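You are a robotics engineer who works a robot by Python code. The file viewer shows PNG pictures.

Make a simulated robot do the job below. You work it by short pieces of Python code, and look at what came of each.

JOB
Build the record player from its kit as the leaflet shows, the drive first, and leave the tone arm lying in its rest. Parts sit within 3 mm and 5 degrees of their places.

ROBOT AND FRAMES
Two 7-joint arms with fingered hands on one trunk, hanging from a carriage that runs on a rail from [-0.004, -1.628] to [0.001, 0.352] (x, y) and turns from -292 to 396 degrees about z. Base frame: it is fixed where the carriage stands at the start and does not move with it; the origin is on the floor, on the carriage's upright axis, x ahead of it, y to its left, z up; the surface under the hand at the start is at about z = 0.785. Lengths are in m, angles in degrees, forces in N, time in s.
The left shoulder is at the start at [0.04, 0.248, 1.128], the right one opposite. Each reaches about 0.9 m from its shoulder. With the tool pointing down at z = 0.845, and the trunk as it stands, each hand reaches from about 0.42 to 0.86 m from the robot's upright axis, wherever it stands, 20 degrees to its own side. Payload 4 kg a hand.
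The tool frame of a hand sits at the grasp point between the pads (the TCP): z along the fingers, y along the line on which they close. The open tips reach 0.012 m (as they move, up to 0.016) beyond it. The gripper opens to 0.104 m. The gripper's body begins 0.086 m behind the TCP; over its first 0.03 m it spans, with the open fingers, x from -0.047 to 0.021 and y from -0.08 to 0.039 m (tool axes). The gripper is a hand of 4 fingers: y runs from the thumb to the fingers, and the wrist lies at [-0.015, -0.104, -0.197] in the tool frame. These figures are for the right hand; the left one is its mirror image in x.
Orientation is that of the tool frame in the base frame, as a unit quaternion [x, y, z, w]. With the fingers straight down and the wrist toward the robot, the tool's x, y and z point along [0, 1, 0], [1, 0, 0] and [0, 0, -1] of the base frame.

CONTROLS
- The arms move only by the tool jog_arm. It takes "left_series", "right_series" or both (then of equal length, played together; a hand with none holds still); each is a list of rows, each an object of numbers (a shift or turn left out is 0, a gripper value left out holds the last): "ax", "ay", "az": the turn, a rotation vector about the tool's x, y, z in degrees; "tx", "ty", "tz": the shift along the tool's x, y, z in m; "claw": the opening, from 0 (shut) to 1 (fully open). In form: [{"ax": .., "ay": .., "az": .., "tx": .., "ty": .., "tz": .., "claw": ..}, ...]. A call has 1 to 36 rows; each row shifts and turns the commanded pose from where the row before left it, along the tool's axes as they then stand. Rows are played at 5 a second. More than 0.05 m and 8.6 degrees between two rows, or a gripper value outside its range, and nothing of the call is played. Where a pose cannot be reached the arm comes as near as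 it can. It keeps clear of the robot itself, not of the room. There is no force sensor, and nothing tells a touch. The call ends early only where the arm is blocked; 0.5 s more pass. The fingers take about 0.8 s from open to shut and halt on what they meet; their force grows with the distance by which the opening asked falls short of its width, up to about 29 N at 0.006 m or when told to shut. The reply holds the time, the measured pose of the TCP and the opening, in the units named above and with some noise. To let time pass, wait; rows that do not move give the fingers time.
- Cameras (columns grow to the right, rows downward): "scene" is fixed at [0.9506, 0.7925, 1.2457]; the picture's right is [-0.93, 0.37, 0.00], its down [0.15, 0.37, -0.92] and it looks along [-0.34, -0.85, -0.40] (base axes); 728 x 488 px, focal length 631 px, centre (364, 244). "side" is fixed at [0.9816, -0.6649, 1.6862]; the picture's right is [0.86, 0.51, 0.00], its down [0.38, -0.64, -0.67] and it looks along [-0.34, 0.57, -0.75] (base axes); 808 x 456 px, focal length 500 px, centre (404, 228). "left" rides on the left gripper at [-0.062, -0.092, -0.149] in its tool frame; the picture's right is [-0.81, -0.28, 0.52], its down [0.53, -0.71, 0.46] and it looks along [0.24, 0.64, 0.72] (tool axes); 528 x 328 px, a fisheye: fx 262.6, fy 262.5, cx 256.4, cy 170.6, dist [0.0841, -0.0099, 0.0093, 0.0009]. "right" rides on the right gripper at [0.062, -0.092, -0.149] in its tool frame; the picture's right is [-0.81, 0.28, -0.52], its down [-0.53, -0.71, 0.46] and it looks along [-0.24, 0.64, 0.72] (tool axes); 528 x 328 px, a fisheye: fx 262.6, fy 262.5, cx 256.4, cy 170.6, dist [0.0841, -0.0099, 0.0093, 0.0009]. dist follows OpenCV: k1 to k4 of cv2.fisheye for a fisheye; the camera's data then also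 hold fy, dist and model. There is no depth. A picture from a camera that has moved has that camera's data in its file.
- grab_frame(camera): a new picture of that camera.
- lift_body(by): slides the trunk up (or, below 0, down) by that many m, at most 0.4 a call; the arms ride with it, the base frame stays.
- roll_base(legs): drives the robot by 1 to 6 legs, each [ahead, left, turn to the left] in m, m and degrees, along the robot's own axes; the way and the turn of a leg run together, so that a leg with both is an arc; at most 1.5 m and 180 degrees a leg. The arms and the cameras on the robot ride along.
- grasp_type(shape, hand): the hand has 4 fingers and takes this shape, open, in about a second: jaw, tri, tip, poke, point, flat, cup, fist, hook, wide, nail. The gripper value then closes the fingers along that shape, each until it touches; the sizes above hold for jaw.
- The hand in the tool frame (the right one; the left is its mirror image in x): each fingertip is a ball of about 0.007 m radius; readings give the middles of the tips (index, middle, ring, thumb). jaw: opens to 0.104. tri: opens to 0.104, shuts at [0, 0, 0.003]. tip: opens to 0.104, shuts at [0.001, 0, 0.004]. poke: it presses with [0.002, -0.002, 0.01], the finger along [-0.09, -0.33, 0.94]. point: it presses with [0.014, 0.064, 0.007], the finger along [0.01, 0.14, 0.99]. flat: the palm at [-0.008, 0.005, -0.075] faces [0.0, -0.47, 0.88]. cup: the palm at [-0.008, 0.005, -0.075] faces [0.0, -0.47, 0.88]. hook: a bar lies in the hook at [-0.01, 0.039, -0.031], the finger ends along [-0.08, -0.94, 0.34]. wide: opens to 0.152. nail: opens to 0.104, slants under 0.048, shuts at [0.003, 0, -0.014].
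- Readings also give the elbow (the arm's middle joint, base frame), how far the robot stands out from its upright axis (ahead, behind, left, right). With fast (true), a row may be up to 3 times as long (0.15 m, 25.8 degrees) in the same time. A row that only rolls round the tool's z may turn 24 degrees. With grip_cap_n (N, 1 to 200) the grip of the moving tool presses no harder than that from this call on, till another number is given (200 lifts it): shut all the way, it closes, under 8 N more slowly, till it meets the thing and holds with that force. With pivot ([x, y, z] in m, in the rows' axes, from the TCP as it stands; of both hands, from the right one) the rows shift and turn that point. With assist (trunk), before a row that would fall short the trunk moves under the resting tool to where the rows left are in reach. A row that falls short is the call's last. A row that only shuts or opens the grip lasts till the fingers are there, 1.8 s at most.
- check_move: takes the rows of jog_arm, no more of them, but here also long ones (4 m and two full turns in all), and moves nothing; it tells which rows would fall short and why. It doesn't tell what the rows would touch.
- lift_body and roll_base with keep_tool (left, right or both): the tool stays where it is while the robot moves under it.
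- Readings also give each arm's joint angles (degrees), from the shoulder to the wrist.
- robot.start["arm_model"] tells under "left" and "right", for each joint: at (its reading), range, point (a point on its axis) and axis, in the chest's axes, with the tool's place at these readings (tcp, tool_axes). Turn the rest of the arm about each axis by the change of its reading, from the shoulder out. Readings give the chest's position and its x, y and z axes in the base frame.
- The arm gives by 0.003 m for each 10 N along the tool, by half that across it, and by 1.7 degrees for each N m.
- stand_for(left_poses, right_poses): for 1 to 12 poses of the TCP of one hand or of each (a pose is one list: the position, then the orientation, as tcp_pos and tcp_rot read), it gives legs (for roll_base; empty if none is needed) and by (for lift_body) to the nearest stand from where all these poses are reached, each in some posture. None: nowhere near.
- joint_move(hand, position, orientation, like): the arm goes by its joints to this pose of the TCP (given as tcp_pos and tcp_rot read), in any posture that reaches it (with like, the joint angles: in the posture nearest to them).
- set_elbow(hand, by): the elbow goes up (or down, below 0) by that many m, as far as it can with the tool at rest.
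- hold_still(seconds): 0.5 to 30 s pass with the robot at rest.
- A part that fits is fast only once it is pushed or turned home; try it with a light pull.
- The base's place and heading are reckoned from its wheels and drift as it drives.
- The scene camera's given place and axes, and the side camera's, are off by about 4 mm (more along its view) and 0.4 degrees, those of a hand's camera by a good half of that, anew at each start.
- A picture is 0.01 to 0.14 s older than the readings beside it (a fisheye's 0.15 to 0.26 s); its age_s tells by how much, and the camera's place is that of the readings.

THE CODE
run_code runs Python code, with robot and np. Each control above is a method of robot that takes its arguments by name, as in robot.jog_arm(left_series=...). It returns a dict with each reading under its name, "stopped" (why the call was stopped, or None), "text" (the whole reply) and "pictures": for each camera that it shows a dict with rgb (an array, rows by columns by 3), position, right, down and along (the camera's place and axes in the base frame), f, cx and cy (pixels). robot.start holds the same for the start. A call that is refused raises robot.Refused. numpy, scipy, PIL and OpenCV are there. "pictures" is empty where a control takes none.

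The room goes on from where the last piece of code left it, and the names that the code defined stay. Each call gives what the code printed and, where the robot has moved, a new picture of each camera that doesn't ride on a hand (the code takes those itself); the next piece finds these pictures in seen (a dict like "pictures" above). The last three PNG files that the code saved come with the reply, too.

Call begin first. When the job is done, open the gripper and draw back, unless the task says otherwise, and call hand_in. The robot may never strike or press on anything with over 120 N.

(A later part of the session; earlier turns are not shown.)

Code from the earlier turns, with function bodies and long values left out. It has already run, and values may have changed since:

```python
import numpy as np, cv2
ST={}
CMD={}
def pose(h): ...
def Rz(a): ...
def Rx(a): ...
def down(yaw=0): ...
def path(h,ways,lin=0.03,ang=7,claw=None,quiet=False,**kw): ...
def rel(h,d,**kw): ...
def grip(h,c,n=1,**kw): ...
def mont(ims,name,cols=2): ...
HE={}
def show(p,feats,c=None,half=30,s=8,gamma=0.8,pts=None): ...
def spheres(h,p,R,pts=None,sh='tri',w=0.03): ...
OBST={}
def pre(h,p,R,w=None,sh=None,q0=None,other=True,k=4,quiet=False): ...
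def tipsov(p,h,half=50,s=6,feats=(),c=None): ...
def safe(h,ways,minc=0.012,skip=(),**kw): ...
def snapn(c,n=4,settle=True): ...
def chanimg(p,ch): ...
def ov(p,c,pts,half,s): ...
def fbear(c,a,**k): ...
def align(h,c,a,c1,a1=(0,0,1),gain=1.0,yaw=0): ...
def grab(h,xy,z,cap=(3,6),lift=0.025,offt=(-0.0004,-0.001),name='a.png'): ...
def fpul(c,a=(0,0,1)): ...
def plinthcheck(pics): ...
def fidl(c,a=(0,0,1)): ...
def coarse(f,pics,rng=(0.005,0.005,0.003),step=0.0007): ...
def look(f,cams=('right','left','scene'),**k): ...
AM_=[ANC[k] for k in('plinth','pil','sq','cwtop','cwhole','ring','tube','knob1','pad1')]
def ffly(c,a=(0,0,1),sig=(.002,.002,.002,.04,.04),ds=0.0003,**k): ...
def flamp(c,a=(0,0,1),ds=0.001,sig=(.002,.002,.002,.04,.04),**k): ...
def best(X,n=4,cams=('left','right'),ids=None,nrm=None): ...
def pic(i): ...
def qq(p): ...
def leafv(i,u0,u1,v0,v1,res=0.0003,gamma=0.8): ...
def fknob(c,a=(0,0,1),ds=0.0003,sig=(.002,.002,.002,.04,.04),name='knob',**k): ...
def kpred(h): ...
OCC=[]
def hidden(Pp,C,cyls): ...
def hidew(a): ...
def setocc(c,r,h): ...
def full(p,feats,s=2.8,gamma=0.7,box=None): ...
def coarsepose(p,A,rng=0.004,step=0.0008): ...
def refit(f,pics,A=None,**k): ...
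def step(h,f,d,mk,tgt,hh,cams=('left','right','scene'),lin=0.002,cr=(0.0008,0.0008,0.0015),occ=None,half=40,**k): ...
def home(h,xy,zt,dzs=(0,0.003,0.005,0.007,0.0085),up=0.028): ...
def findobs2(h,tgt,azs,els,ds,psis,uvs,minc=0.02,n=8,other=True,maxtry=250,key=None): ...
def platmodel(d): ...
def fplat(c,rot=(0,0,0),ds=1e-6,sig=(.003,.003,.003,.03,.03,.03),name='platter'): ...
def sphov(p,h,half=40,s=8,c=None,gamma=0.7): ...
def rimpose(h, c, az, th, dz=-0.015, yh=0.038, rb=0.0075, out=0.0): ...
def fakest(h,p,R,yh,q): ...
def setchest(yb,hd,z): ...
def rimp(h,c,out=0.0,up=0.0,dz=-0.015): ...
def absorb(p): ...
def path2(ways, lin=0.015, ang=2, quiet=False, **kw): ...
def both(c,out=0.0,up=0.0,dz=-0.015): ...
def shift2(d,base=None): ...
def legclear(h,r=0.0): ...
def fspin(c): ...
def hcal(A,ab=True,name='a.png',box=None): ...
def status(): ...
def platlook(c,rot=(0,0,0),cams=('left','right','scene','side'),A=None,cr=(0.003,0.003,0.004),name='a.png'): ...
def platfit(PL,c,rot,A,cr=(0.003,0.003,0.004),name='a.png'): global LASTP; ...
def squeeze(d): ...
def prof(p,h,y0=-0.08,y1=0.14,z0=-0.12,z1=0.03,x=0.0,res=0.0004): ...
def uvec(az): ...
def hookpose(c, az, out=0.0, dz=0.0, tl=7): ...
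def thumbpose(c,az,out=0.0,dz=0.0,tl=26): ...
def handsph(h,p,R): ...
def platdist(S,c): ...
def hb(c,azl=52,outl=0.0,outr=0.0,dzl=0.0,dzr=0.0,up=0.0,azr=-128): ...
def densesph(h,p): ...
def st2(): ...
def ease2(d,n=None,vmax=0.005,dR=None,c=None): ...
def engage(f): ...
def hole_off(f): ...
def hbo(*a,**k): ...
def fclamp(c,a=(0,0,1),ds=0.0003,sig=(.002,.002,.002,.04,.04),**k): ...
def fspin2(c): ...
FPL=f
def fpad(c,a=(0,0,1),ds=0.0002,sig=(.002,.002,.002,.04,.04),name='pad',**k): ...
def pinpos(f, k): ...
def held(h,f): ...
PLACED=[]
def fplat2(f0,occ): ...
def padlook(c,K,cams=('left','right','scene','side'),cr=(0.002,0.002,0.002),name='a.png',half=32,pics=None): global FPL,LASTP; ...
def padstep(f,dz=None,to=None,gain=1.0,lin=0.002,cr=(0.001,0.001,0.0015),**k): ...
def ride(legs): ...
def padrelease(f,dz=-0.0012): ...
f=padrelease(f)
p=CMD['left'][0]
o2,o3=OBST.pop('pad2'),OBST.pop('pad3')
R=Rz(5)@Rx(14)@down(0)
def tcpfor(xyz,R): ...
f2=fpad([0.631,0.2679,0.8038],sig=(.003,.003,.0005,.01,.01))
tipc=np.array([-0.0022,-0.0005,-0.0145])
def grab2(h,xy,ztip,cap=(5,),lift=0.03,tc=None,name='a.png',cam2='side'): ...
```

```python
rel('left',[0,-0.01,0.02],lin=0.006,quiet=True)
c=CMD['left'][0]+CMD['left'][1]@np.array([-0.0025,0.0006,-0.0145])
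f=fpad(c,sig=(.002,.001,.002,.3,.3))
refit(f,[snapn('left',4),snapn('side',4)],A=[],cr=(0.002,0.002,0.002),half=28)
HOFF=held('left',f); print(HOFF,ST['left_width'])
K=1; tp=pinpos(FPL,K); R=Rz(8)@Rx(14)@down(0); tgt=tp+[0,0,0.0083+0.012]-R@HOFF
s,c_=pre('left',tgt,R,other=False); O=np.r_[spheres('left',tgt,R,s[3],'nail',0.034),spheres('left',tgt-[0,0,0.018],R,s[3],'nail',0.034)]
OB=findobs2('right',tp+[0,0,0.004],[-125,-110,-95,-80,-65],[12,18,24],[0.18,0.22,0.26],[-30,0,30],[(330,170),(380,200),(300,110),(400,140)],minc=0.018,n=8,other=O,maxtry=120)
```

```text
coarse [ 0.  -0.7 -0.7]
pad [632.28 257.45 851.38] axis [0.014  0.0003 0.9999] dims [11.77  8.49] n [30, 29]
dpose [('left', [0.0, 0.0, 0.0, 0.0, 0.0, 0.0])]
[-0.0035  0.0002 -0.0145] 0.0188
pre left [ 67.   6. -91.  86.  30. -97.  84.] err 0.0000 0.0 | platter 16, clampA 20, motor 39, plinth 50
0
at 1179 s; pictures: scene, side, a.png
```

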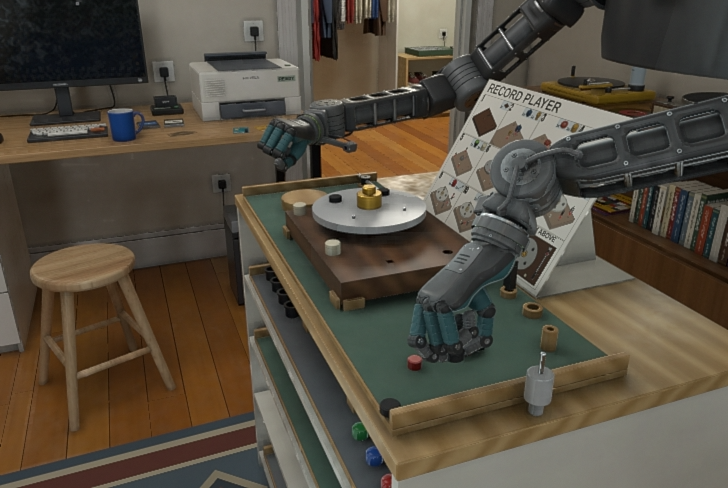

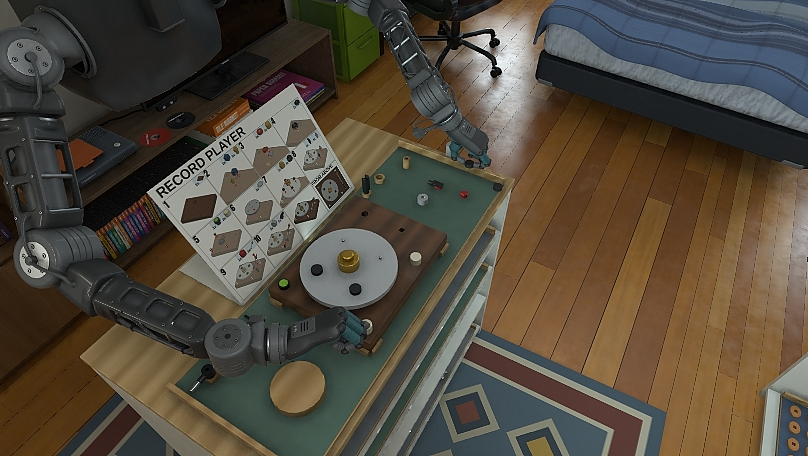

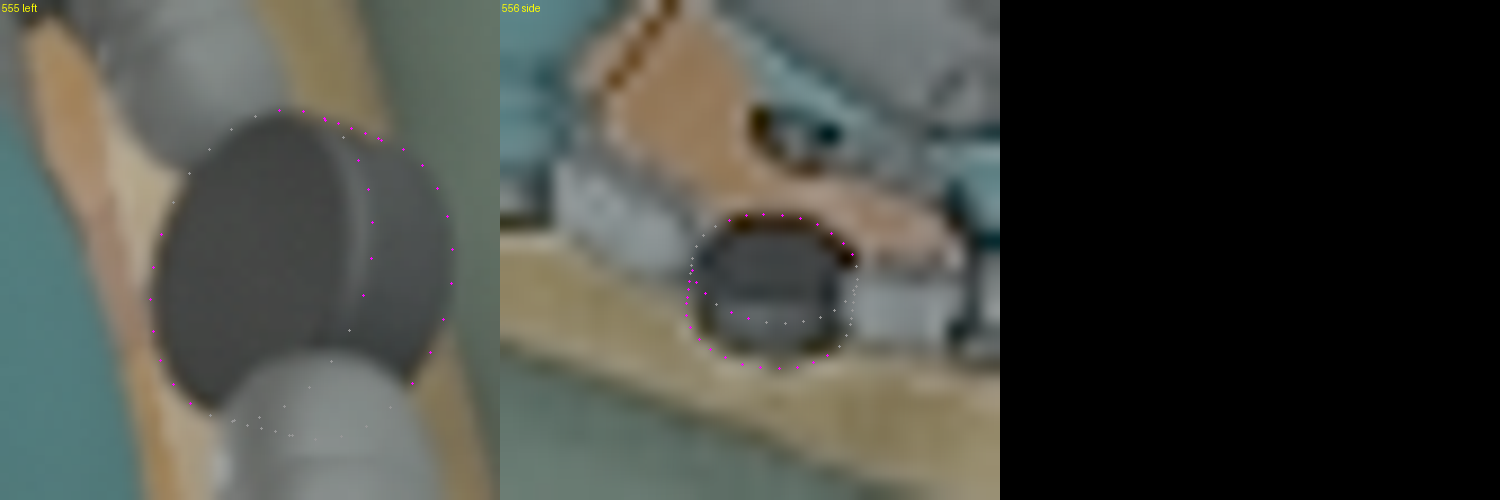

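```python
Rr=CMD['right'][1]; t_,Rh=HE['right']
for d in ([0.6155,-0.326,0.9076],[0.6155,-0.29,0.915],[0.63,-0.27,0.92],[0.66,-0.28,0.915],[0.64,-0.30,0.91]):
    cp=np.array(d)+Rr@t_; v=cp-tp; print(d,'cam',cp,'az',np.degrees(np.arctan2(v[1],v[0])).round(),'el',np.degrees(np.arcsin(v[2]/np.linalg.norm(v))).round(),'d',np.linalg.norm(v).round(3),end=' ')
    pre('right',d,Rr,sh='fist',other=O)
```

```text
[0.6155, -0.326, 0.9076] cam [ 0.443  -0.3828  0.9218] az -106.0 el 10.0 d 0.266 pre right [   9.   43.  -21.   92.  131.  -22. -105.] err 0.0000 0.0 | platter 58, armtube2 71, armtube 73, plinth 77
[0.6155, -0.29, 0.915] cam [ 0.443  -0.3468  0.9292] az -109.0 el 13.0 d 0.234 pre right [  12.   44.  -27.   95.  129.  -16. -102.] err 0.0000 0.0 | platter 47, padK3 59, plinth 70, clampA 77
[0.63, -0.27, 0.92] cam [ 0.4575 -0.3268  0.9342] az -107.0 el 16.0 d 0.212 pre right [  17.   43.  -32.   93.  128.  -13. -100.] err 0.0000 0.0 | platter 42, padK3 50, other 59, clampA 66
[0.66, -0.28, 0.915] cam [ 0.4875 -0.3368  0.9292] az -98.0 el 14.0 d 0.214 pre right [  21.   39.  -31.   86.  127.  -18. -101.] err 0.0000 0.0 | platter 46, padK3 54, knobB 62, plinth 67
[0.64, -0.3, 0.91] cam [ 0.4675 -0.3568  0.9242] az -102.0 el 12.0 d 0.236 pre right [  16.   41.  -26.   88.  129.  -20. -103.] err 0.0000 0.0 | platter 49, padK3 61, knobB 67, plinth 69
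at 1179 s; pictures: none, as the robot has not moved
```

```python
safe('right',[([0.625,-0.275,0.917],None)],minc=0.02,lin=0.02)
safe('left',[([0.632,0.25,0.935],CMD['left'][1]),([0.56,-0.02,0.935],R),([tgt[0],tgt[1],0.935],R),(tgt,R,0.006)],minc=0.005,lin=0.015,ang=3)
f=padlook(CMD['left'][0]+R@HOFF,K,half=32,cr=(0.003,0.003,0.003))
```

```text
path right ikerr 0.0000 [  15.   43.  -30.   94.  127.  -15. -100.] platter 41, padK3 50, knobB 62, clampA 67
right p [ 0.6258 -0.2757  0.9175] err mm [ 0.8 -0.7  0.5] rot [0.1 0.1 0.1] w 0.096 elb [0.1308, -0.5387, 1.0111] J [15.0, 42.5, -29.4, 93.7, 126.4, -14.8, -99.0] chz 1.2472
path left ikerr 0.0000 [ 68.   6. -92.  86.  31. -97.  85.] platter 16, clampA 20, motor 39, plinth 50
left p [ 0.5167 -0.125   0.8831] err mm [ 0.6 -0.4 -1. ] rot [-0.  -0.   0.1] w 0.0188 elb [0.3407, 0.166, 1.1264] J [68.3, 5.5, -92.6, 86.1, 31.5, -96.5, 85.2] chz 1.2471
platter [ 564.03 -178.26  871.66] [-0.04  0.67  0.05] pad [ 517.99 -131.27  896.92] [ 0.023 -0.029  0.999] n [32, 31]
  bottom-pin [ 0.54  0.47 11.45] top-pin [0.73 0.23] [('left', [0.6, 0.2, -0.4]), ('right', [0.7, -0.0, 1.4])]
at 1190 s; pictures: scene, side, a.png
```

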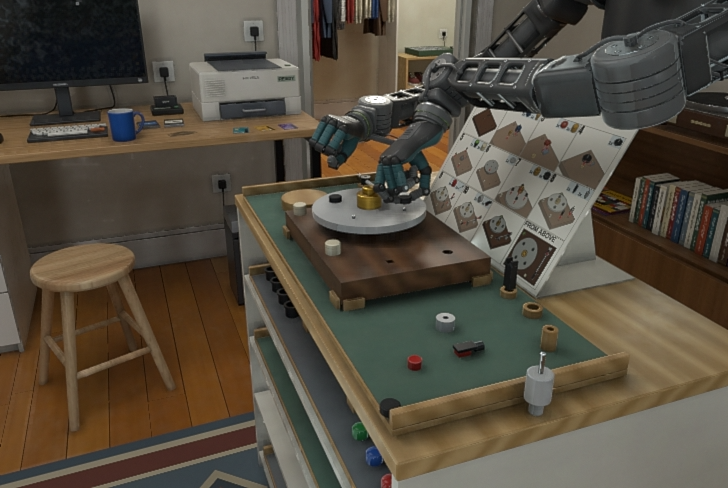

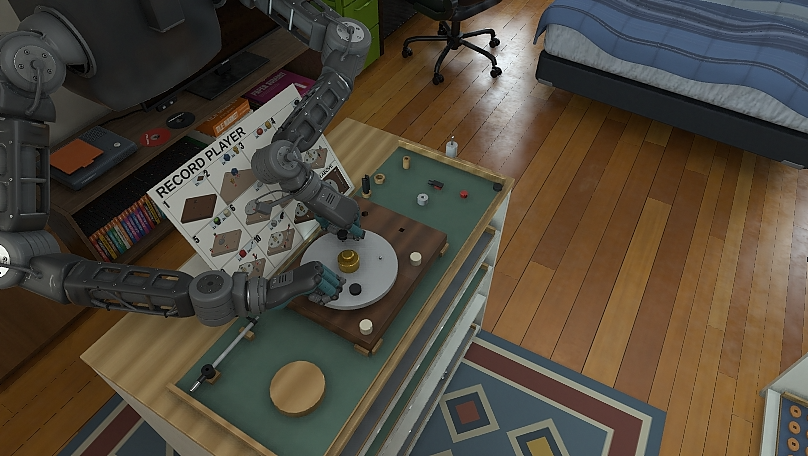

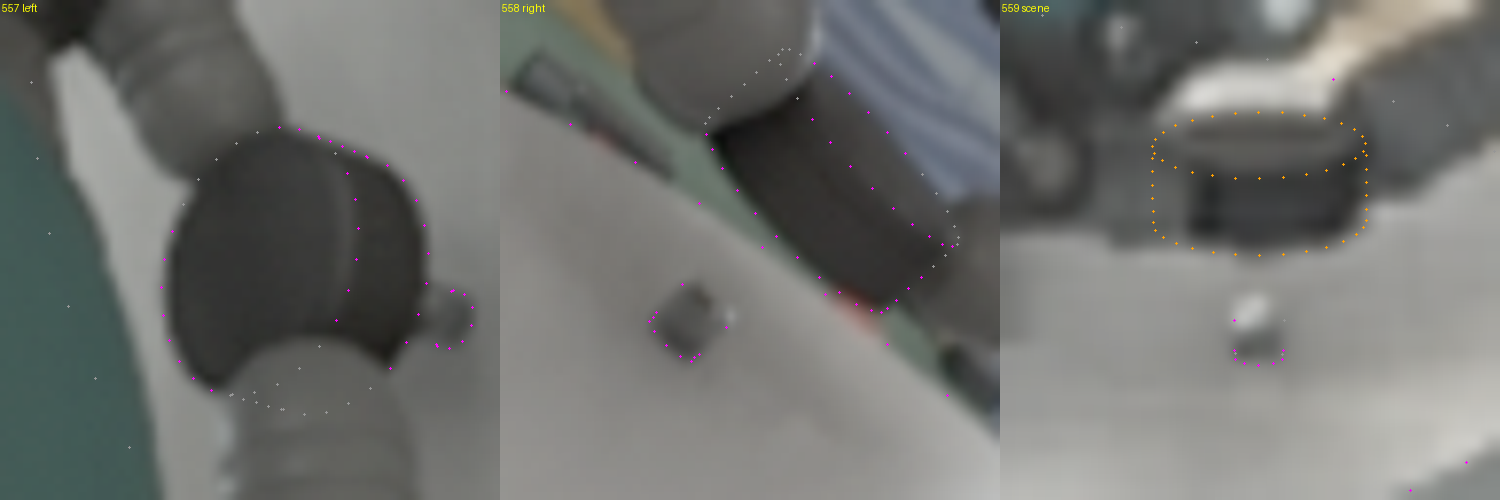

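```python
f=padstep(f,to=0.004,half=30)
```

```text
platter [ 564.03 -178.21  871.71] [-0.05  0.71 -0.05] pad [ 517.06 -130.78  890.01] [ 0.025 -0.029  0.999] n [31, 30]
  bottom-pin [-0.5   0.82  4.46] top-pin [-0.29  0.58] [('left', [0.4, 1.2, -0.0]), ('right', [0.6, 0.0, 1.4])]
at 1192 s; pictures: scene, side, a.png
```

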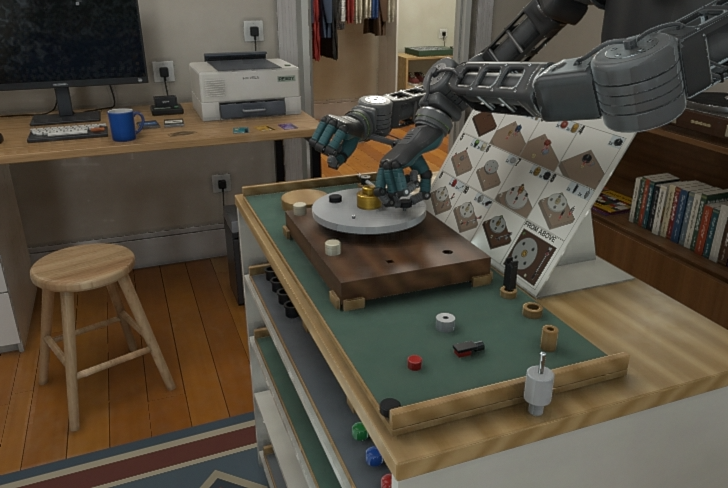

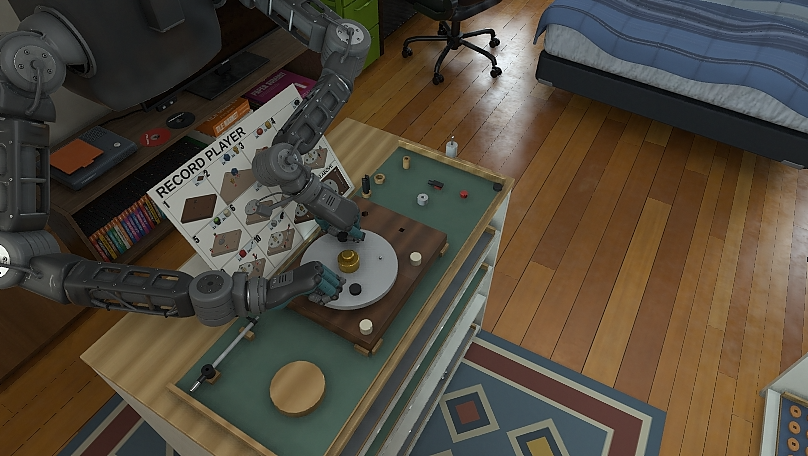

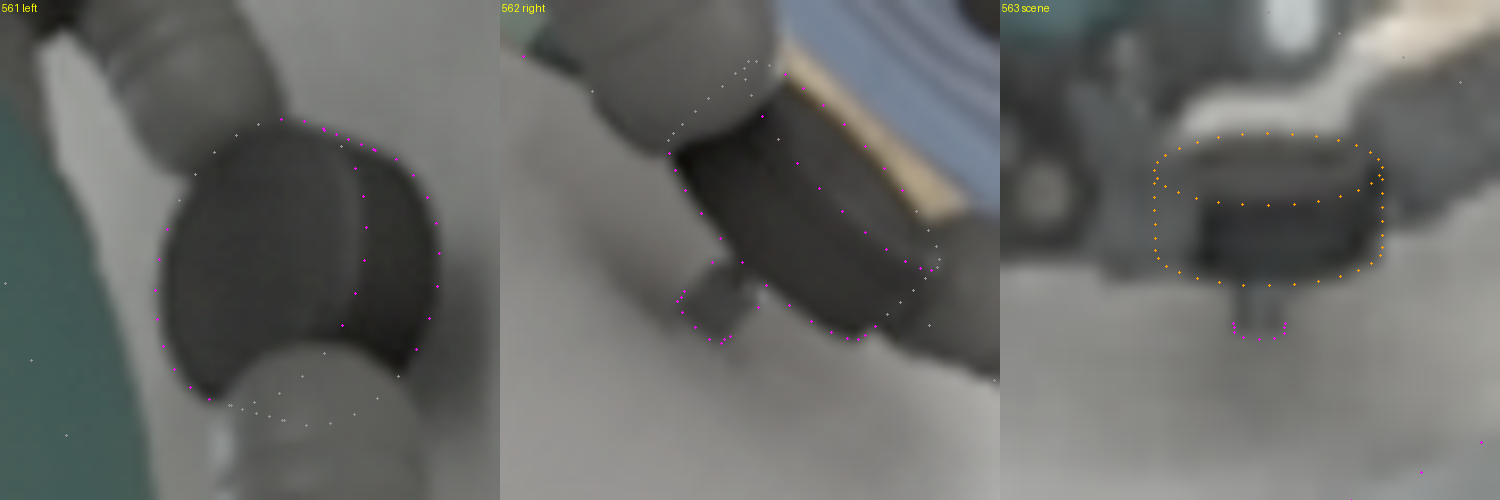

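```python
f=padstep(f,dz=-0.007,gain=0.7,lin=0.001,half=30)
print(ST['left_fingertips'],ST['left_width'],held('left',f)*1000,(pose('left')[0]-CMD['left'][0])*1000)
```

```text
platter [ 564.02 -178.08  871.68] [-0.13  0.7  -0.1 ] pad [ 517.98 -130.99  881.4 ] [ 0.028 -0.027  0.999] n [31, 29]
  bottom-pin [ 0.37  0.42 -4.03] top-pin [0.61 0.2 ] [('left', [0.6, 0.9, -1.1]), ('right', [1.0, 0.2, 1.2])]
[[-0.0031, 0.0158, -0.0123], [0.0088, -0.0029, -0.0546], [0.025, -0.0045, -0.0609], [-0.0031, -0.0177, -0.0148]] 0.0188 [ -2.777    1.4559 -12.7981] [ 2.0673  0.3595 -0.9587]
at 1195 s; pictures: scene, side, a.png
```

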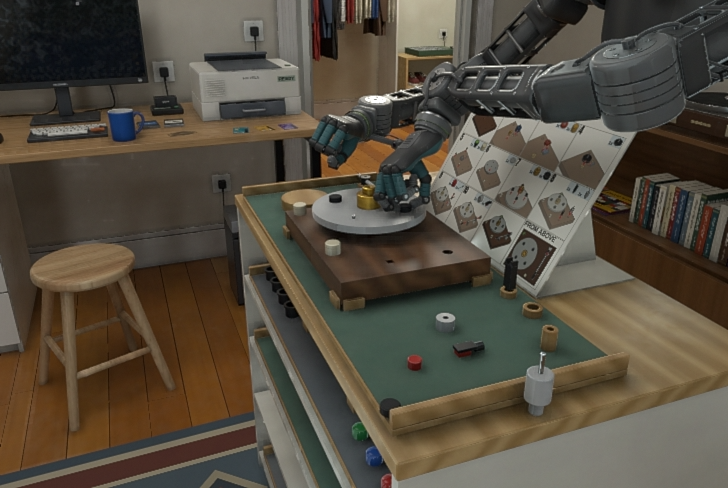

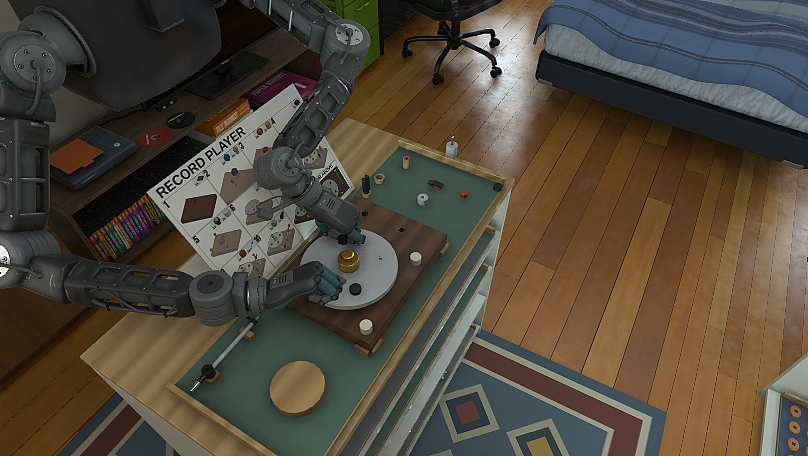

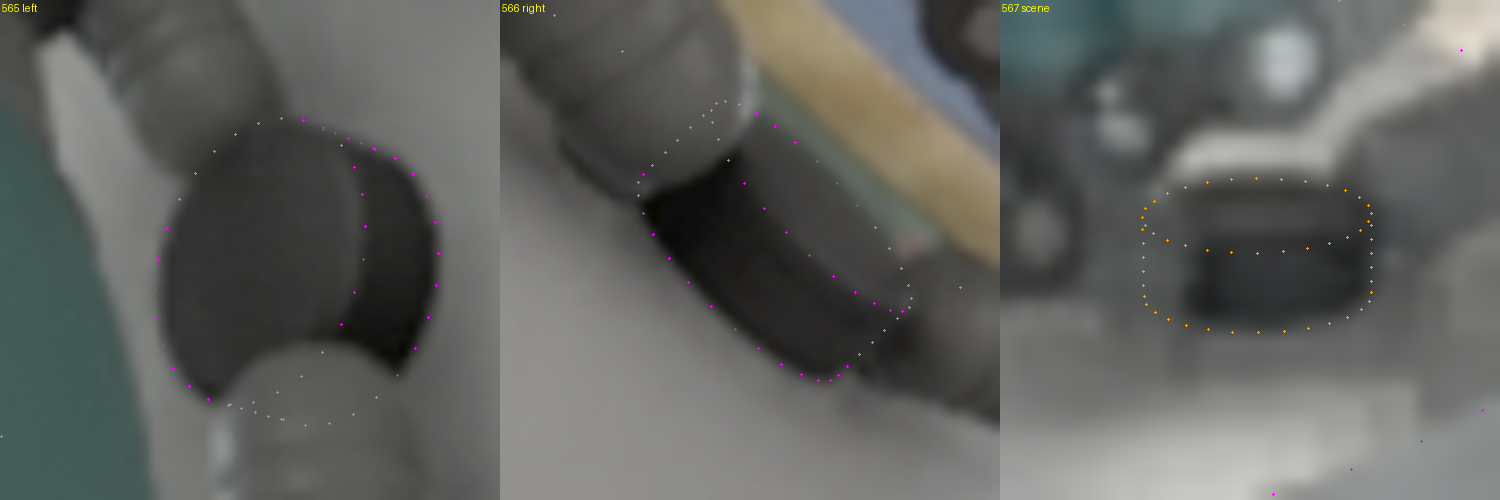

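```python
f=padrelease(f,dz=-0.0006)
```

```text
left width 0.0242 tips [[-0.003, 0.0191, -0.0137], [0.0083, -0.0039, -0.0479], [0.0251, -0.0073, -0.0557], [-0.0031, -0.021, -0.0155]] None
left width 0.0336 tips [[-0.0024, 0.0243, -0.0127], [0.0083, -0.0039, -0.0479], [0.0251, -0.0073, -0.0557], [-0.0023, -0.0252, -0.0155]] None
left p [ 0.5173 -0.1252  0.889 ] err mm [ 1.6  0.3 -0.1] rot [-0.1 -0.1  0.2] w 0.0337 elb [0.3433, 0.172, 1.1297] J [68.9, 5.7, -92.5, 86.7, 32.0, -97.0, 85.3] chz 1.2475
platter [ 563.75 -177.98  871.62] [-0.34  0.4  -0.32] pad [ 517.56 -131.18  880.8 ] [ 0.013 -0.028  1.   ] n [53, 50]
  bottom-pin [ 0.2  -0.05 -4.17] top-pin [ 0.31 -0.29] [('left', [0.4, 1.2, -0.4]), ('right', [0.7, 0.0, 1.3])]
at 1200 s; pictures: scene, side, a.png
```

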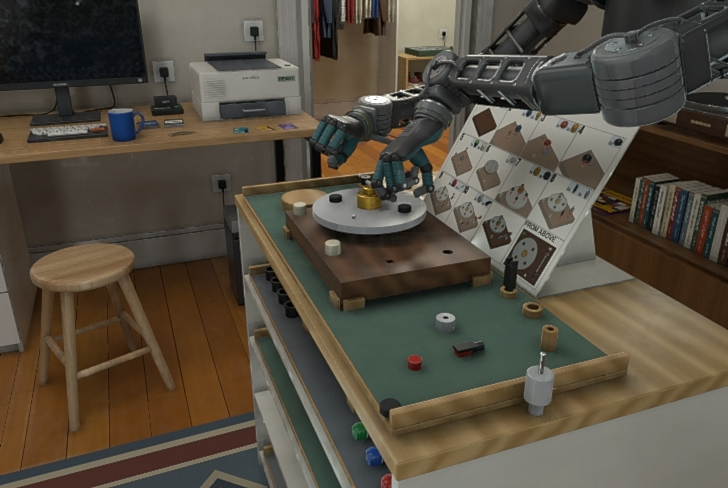

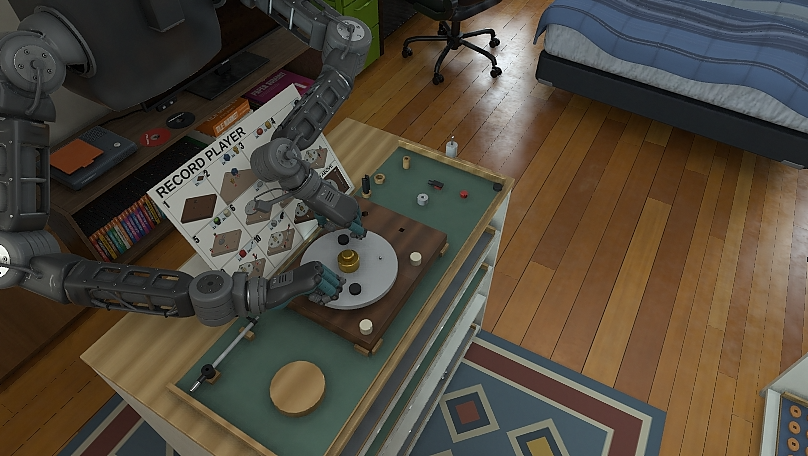

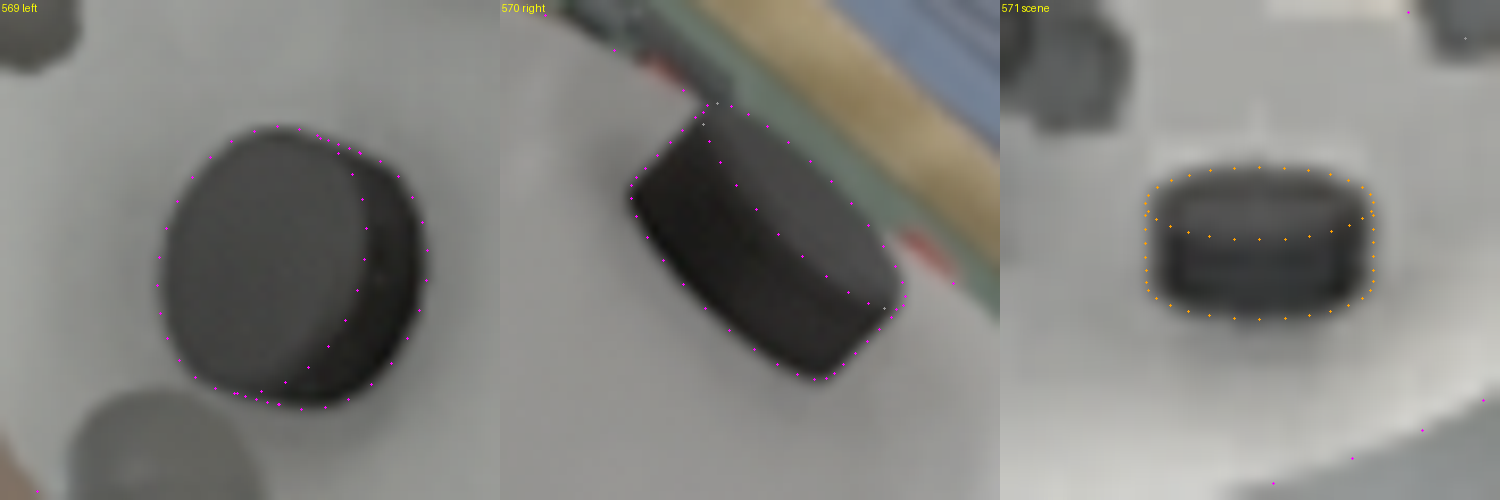

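```python
PLACED.append(f.x[:2].copy()); OBST['padK1']=(f.x[0],f.x[1],0.012,0.87,0.882)
p=CMD['left'][0]; R=Rz(0)@Rx(14)@down(0)
safe('left',[([p[0],p[1],0.935],None),([0.62,0.08,0.935],R),(tcpfor([0.7141,0.2652,0.92],R),R),(tcpfor([0.7141,0.2652,0.83],R),R,0.012)],minc=0.005,skip=('padK1',),lin=0.03,ang=5)
OCC[:]=[]
f3=fpad([0.7141,0.2652,0.8038],sig=(.003,.003,.0005,.01,.01))
look(f3,cams=('left','side'),A=AM_,cr=(0.003,0.003,0.0005),half=50,name='b.png')
```

```text
path left ikerr 0.0000 [ 67.  37. -89.  58.  44. -44.  39.] rail 18, pad3 20, clampA 22, mat 25
left p [0.7134 0.2726 0.8155] err mm [-1.2  1.8 -1. ] rot [0.1 0.3 0. ] w 0.0337 elb [0.2966, 0.3363, 1.1349] J [66.3, 36.7, -87.9, 57.8, 44.1, -44.1, 38.4] chz 1.2477
coarse [ 2.1 -1.4 -0. ]
pad [714.87 264.34 804.21] axis [-0.0009 -0.0046  1.    ] dims [11.81  8.38] n [53, 47]
dpose [('left', [-1.1, 0.9, -0.3, -0.1, 0.1, -0.0])]
at 1206 s; pictures: scene, side, b.png
```

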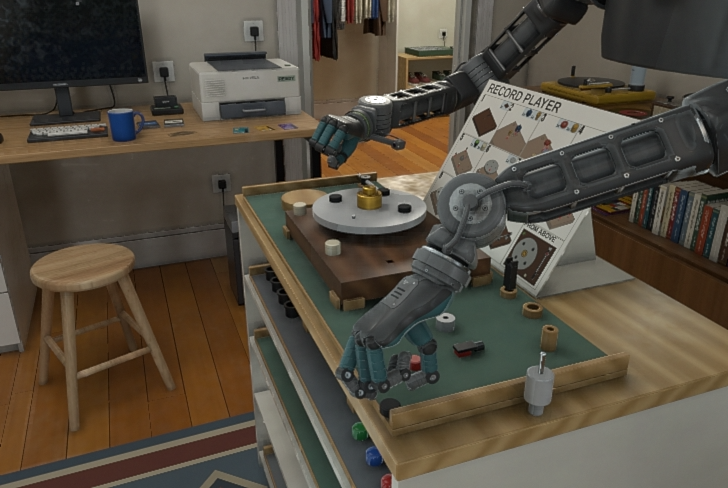

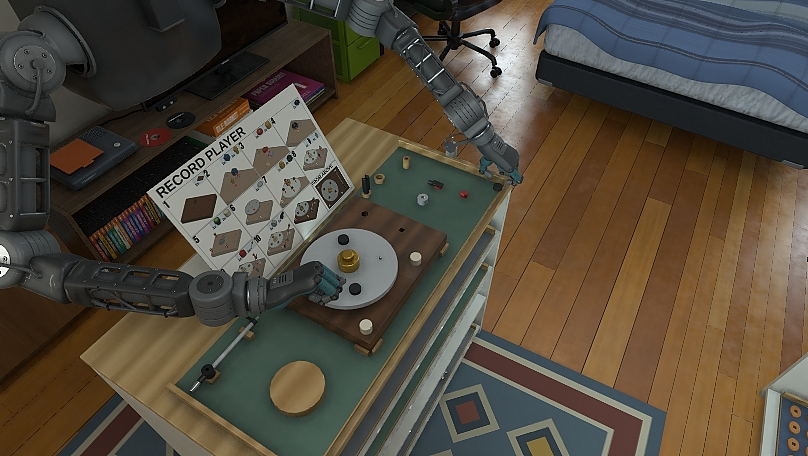

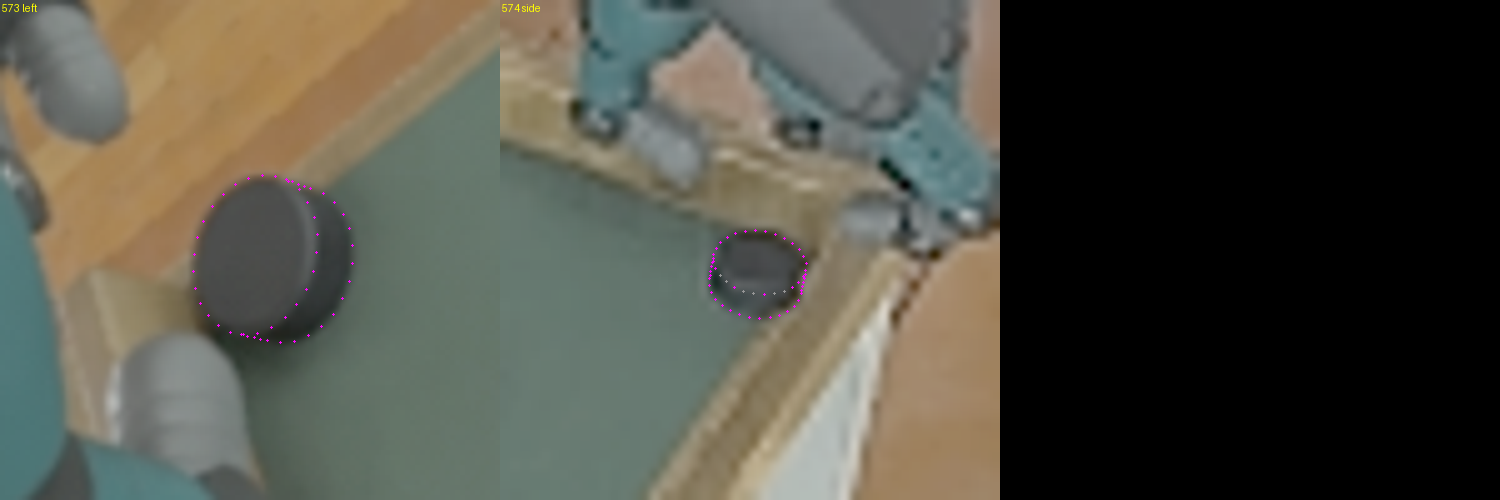

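```python
absorb(LASTP[0]); del OBST['pad3']
grab2('left',(0.7147-0.0015,0.2646),0.7955+0.0072)
```

```text
left p [0.7135 0.2717 0.7902] err mm [-0.2  1.5  1. ] rot [0.1 0.3 0. ] w 0.0338 elb [0.2998, 0.324, 1.1234] J [64.2, 34.0, -87.7, 53.2, 43.1, -41.3, 38.4] chz 1.2477
left width 0.0178 tips [[-0.0028, 0.0159, -0.0123], [0.0084, -0.0024, -0.0533], [0.0258, -0.0071, -0.0605], [-0.0023, -0.018, -0.0147]] None
left p [0.7141 0.2699 0.8187] err mm [ 0.4 -0.3 -0.5] rot [0.2 0.2 0. ] w 0.0176 elb [0.2977, 0.337, 1.1419] J [67.3, 36.8, -89.0, 58.4, 44.6, -44.4, 39.0] chz 1.247
0.0176 [[-0.0028, 0.0159, -0.0123], [0.0089, -0.0029, -0.0563], [0.025, -0.0071, -0.0633], [-0.0023, -0.018, -0.0147]]
at 1212 s; pictures: scene, side, a.png
```

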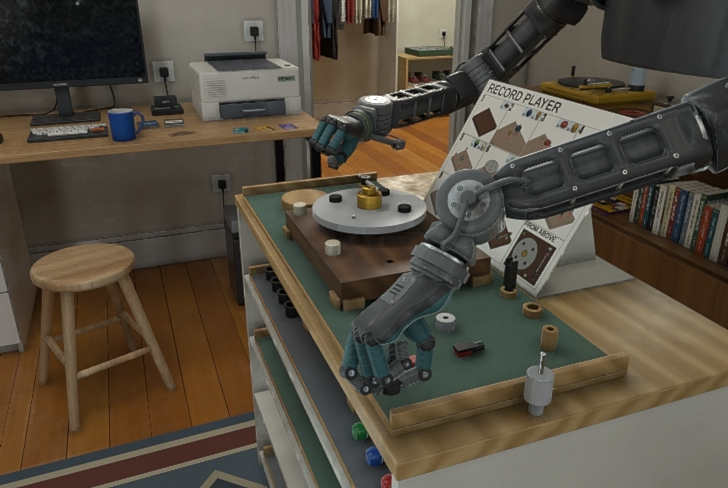

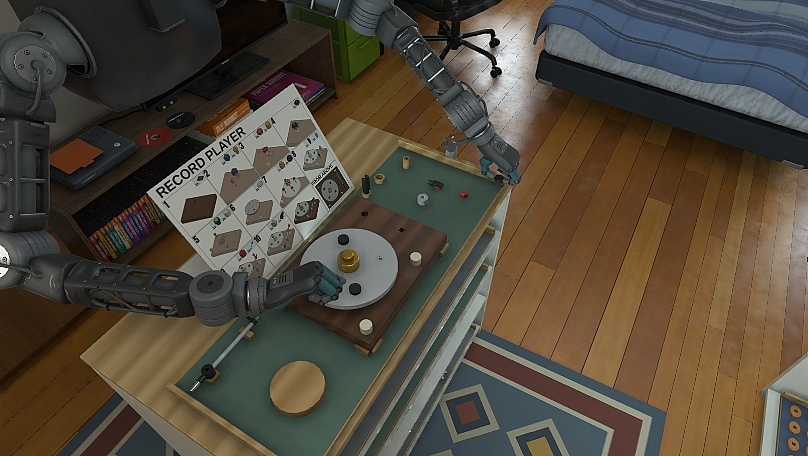

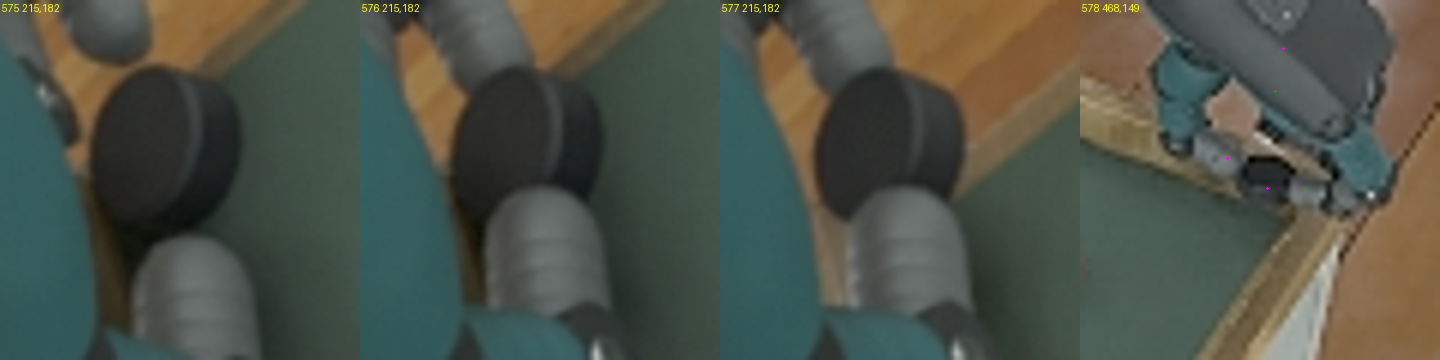

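```python
rel('left',[-0.03,-0.02,0.02],lin=0.006,quiet=True)
c=CMD['left'][0]+CMD['left'][1]@np.array([-0.0025,0.0006,-0.0145])
f=fpad(c,sig=(.002,.001,.002,.3,.3))
refit(f,[snapn('left',4),snapn('side',4)],A=[],cr=(0.002,0.002,0.002),half=28,name='b.png')
HOFF=held('left',f); print(HOFF,ST['left_width'])
K=0; tp=pinpos(FPL,K); R=Rz(-18)@Rx(14)@down(0); tgt=tp+[0,0,0.0083+0.012]-R@HOFF
s,c_=pre('left',tgt,R,other=False); O=np.r_[spheres('left',tgt,R,s[3],'nail',0.034),spheres('left',tgt-[0,0,0.018],R,s[3],'nail',0.034)]
for d in ([0.72,-0.275,0.917],[0.735,-0.275,0.917],[0.75,-0.275,0.917]):
    cp=np.array(d)+Rr@t_; v=cp-tp; print(d,'cam',cp,'az',np.degrees(np.arctan2(v[1],v[0])).round(),'el',np.degrees(np.arcsin(v[2]/np.linalg.norm(v))).round(),'d',np.linalg.norm(v).round(3),end=' ')
    pre('right',d,Rr,sh='fist',other=O)
```

```text
coarse [-0.7 -0.7  0.7]
pad [683.52 243.67 853.32] axis [0.0061 0.0005 1.    ] dims [11.75  8.44] n [33, 31]
dpose [('left', [0.0, 0.0, 0.0, 0.0, 0.0, 0.0])]
[-0.0029 -0.0002 -0.0153] 0.0179
pre left [ 71.   8. -91.  75.  34. -69.  55.] err 0.0000 0.0 | platter 14, clampA 26, padK1 37, plinth 48
[0.72, -0.275, 0.917] cam [ 0.5475 -0.3318  0.9312] az -108.0 el 15.0 d 0.217 pre right [  31.   31.  -32.   70.  126.  -24. -103.] err 0.0000 0.0 | knobB 54, platter 55, leaf 66, plinth 69
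[0.735, -0.275, 0.917] cam [ 0.5625 -0.3318  0.9312] az -104.0 el 15.0 d 0.213 pre right [  34.   29.  -31.   66.  126.  -26. -104.] err 0.0000 0.0 | platter 54, leaf 55, knobB 56, plinth 69
[0.75, -0.275, 0.917] cam [ 0.5775 -0.3318  0.9312] az -99.0 el 15.0 d 0.21 pre right [  36.   27.  -31.   61.  126.  -28. -106.] err 0.0000 0.0 | leaf 42, platter 54, knobB 60, plinth 70
at 1214 s; pictures: scene, side, b.png
```

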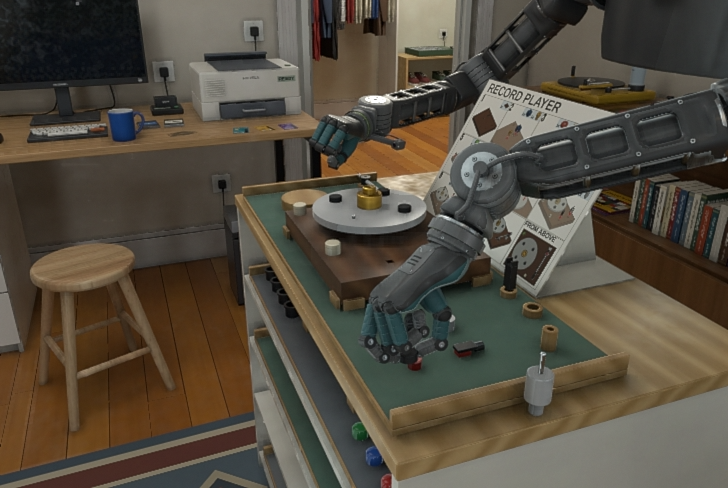

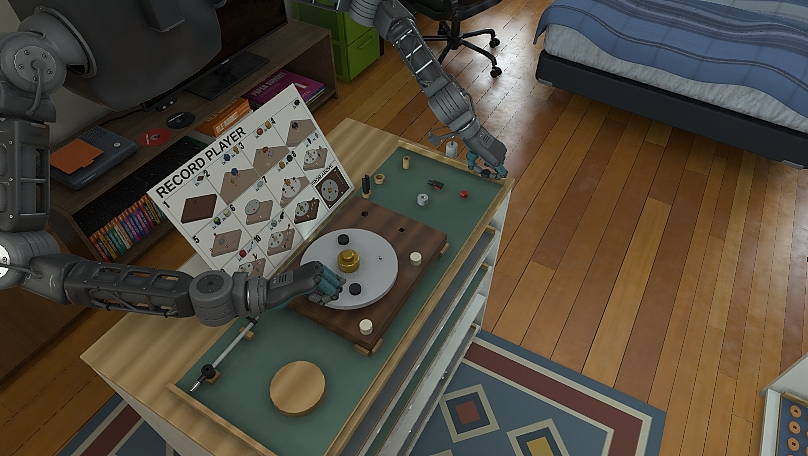

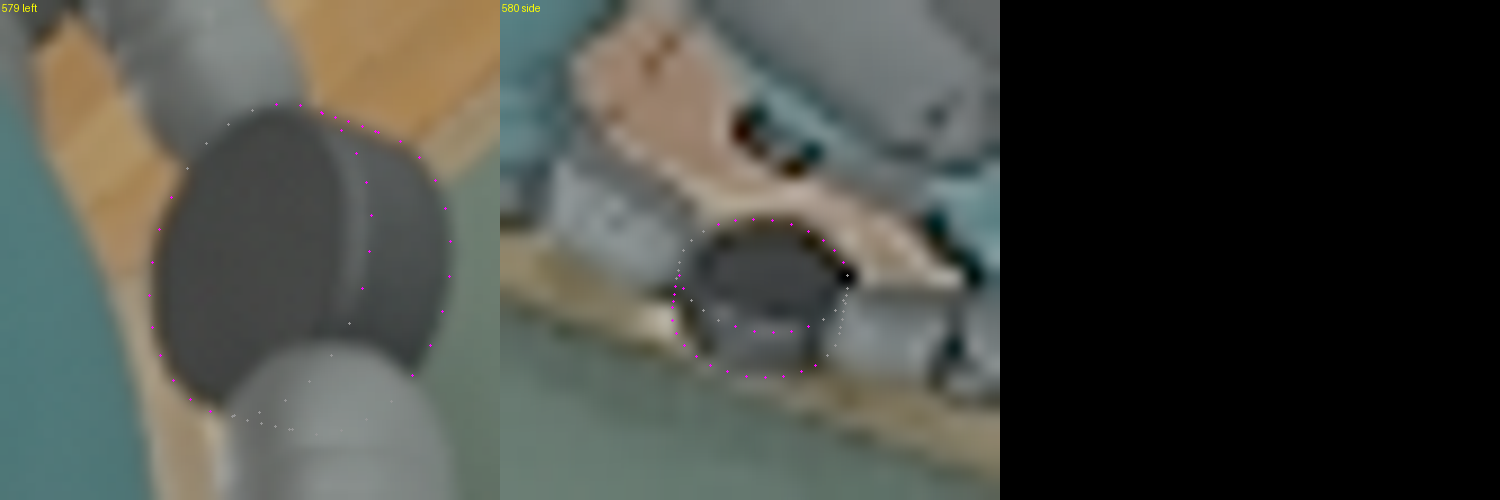

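```python
safe('right',[([0.72,-0.275,0.917],None)],minc=0.02,lin=0.02)
safe('left',[([0.68,0.22,0.93],CMD['left'][1]),([0.63,-0.02,0.93],R),([tgt[0],tgt[1],0.93],R),(tgt,R,0.006)],minc=0.005,lin=0.015,ang=3)
f=padlook(CMD['left'][0]+R@HOFF,K,half=32,cr=(0.003,0.003,0.003))
f=padstep(f,to=0.004,half=30)
```

```text
path right ikerr 0.0000 [  31.   31.  -32.   70.  126.  -24. -103.] platter 42, padK3 50, knobB 54, leaf 66
right p [ 0.7196 -0.2753  0.919 ] err mm [-0.4 -0.3  2. ] rot [0.1 0.1 0.1] w 0.096 elb [0.2112, -0.4792, 1.0164] J [31.0, 30.9, -31.2, 70.3, 125.0, -24.5, -102.2] chz 1.2467
path left ikerr 0.0000 [ 71.   9. -92.  75.  34. -69.  56.] platter 14, clampA 26, padK1 37, plinth 48
left p [ 0.6135 -0.1247  0.8823] err mm [0.5 0.5 0.1] rot [ 0.1 -0.1 -0. ] w 0.0179 elb [0.3498, 0.1841, 1.1419] J [71.5, 8.4, -92.0, 74.8, 34.5, -69.0, 55.7] chz 1.2449
platter [ 563.68 -178.05  871.56] [-0.22  0.44 -0.2 ] pad [ 612.08 -130.9   896.69] [ 0.01  -0.013  1.   ] n [34, 27]
  bottom-pin [ 1.32  0.61 12.38] top-pin [1.4 0.5] [('left', [0.9, 0.6, 0.5]), ('right', [0.9, -0.4, 0.8])]
platter [ 563.71 -178.11  871.58] [-0.24  0.53 -0.72] pad [ 610.82 -131.71  887.53] [-0.005 -0.031  1.   ] n [34, 31]
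  bottom-pin [-0.27  0.44  3.29] top-pin [-0.31  0.18] [('left', [0.9, 0.4, 0.6]), ('right', [1.2, -0.3, 0.6])]
at 1227 s; pictures: scene, side, a.png
```

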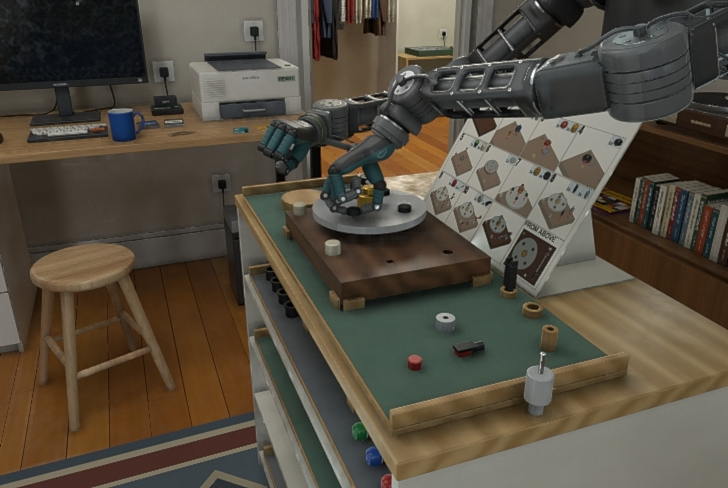

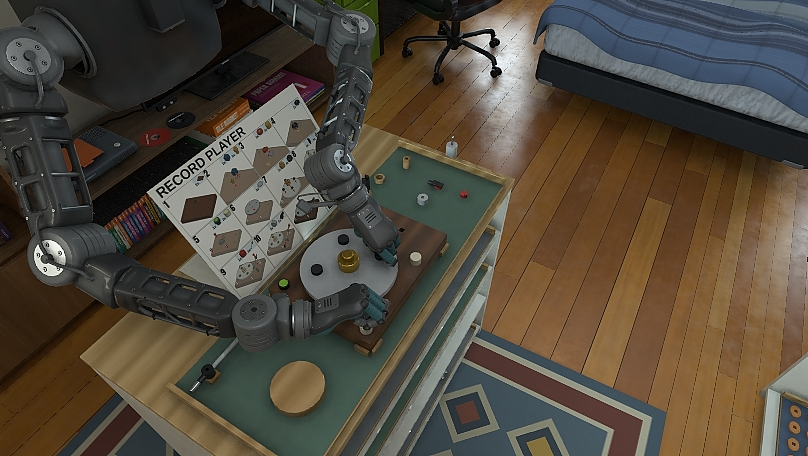

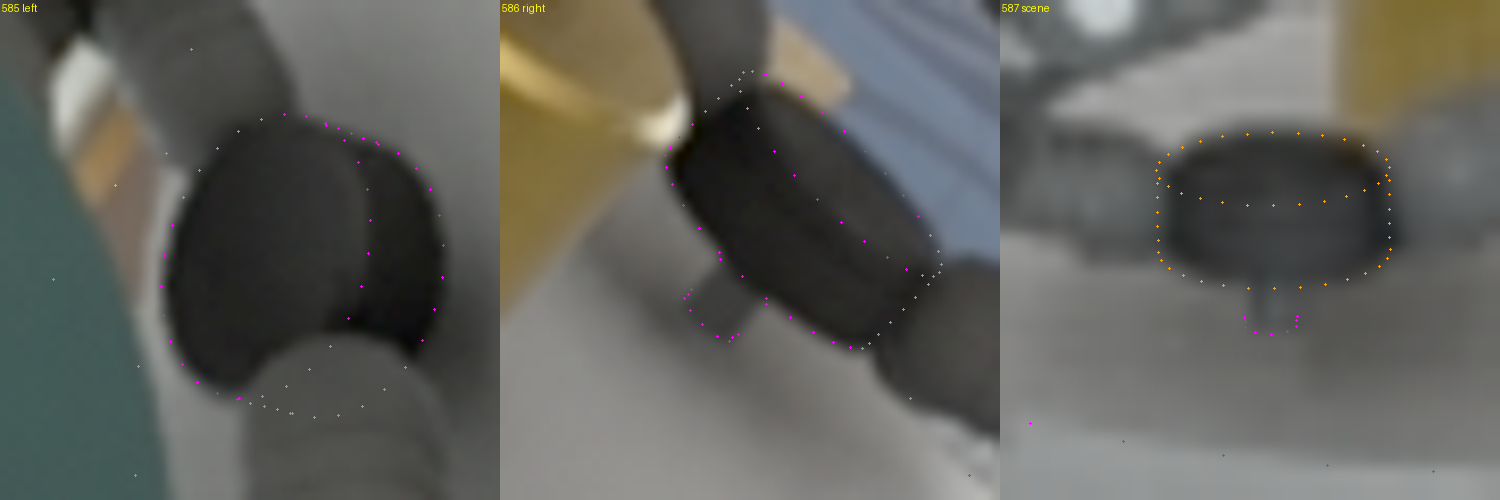

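```python
f=padstep(f,dz=-0.0062,gain=0,lin=0.001,half=30)
print(ST['left_fingertips'],ST['left_width'],held('left',f)*1000,(pose('left')[0]-CMD['left'][0])*1000)
```

```text
platter [ 563.69 -178.1   871.61] [-0.28  0.5  -0.72] pad [ 610.94 -131.83  881.51] [ 0.015 -0.034  0.999] n [30, 32]
  bottom-pin [-0.29  0.32 -2.75] top-pin [-0.16  0.04] [('left', [0.9, 0.4, 0.0]), ('right', [1.2, -0.3, 0.5])]
[[-0.0028, 0.0159, -0.0123], [0.0082, -0.002, -0.057], [0.0251, -0.0045, -0.064], [-0.0028, -0.0179, -0.0157]] 0.018 [ -2.4362   1.1674 -14.9579] [ 1.7166 -0.5179 -0.0883]
at 1230 s; pictures: scene, side, a.png
```

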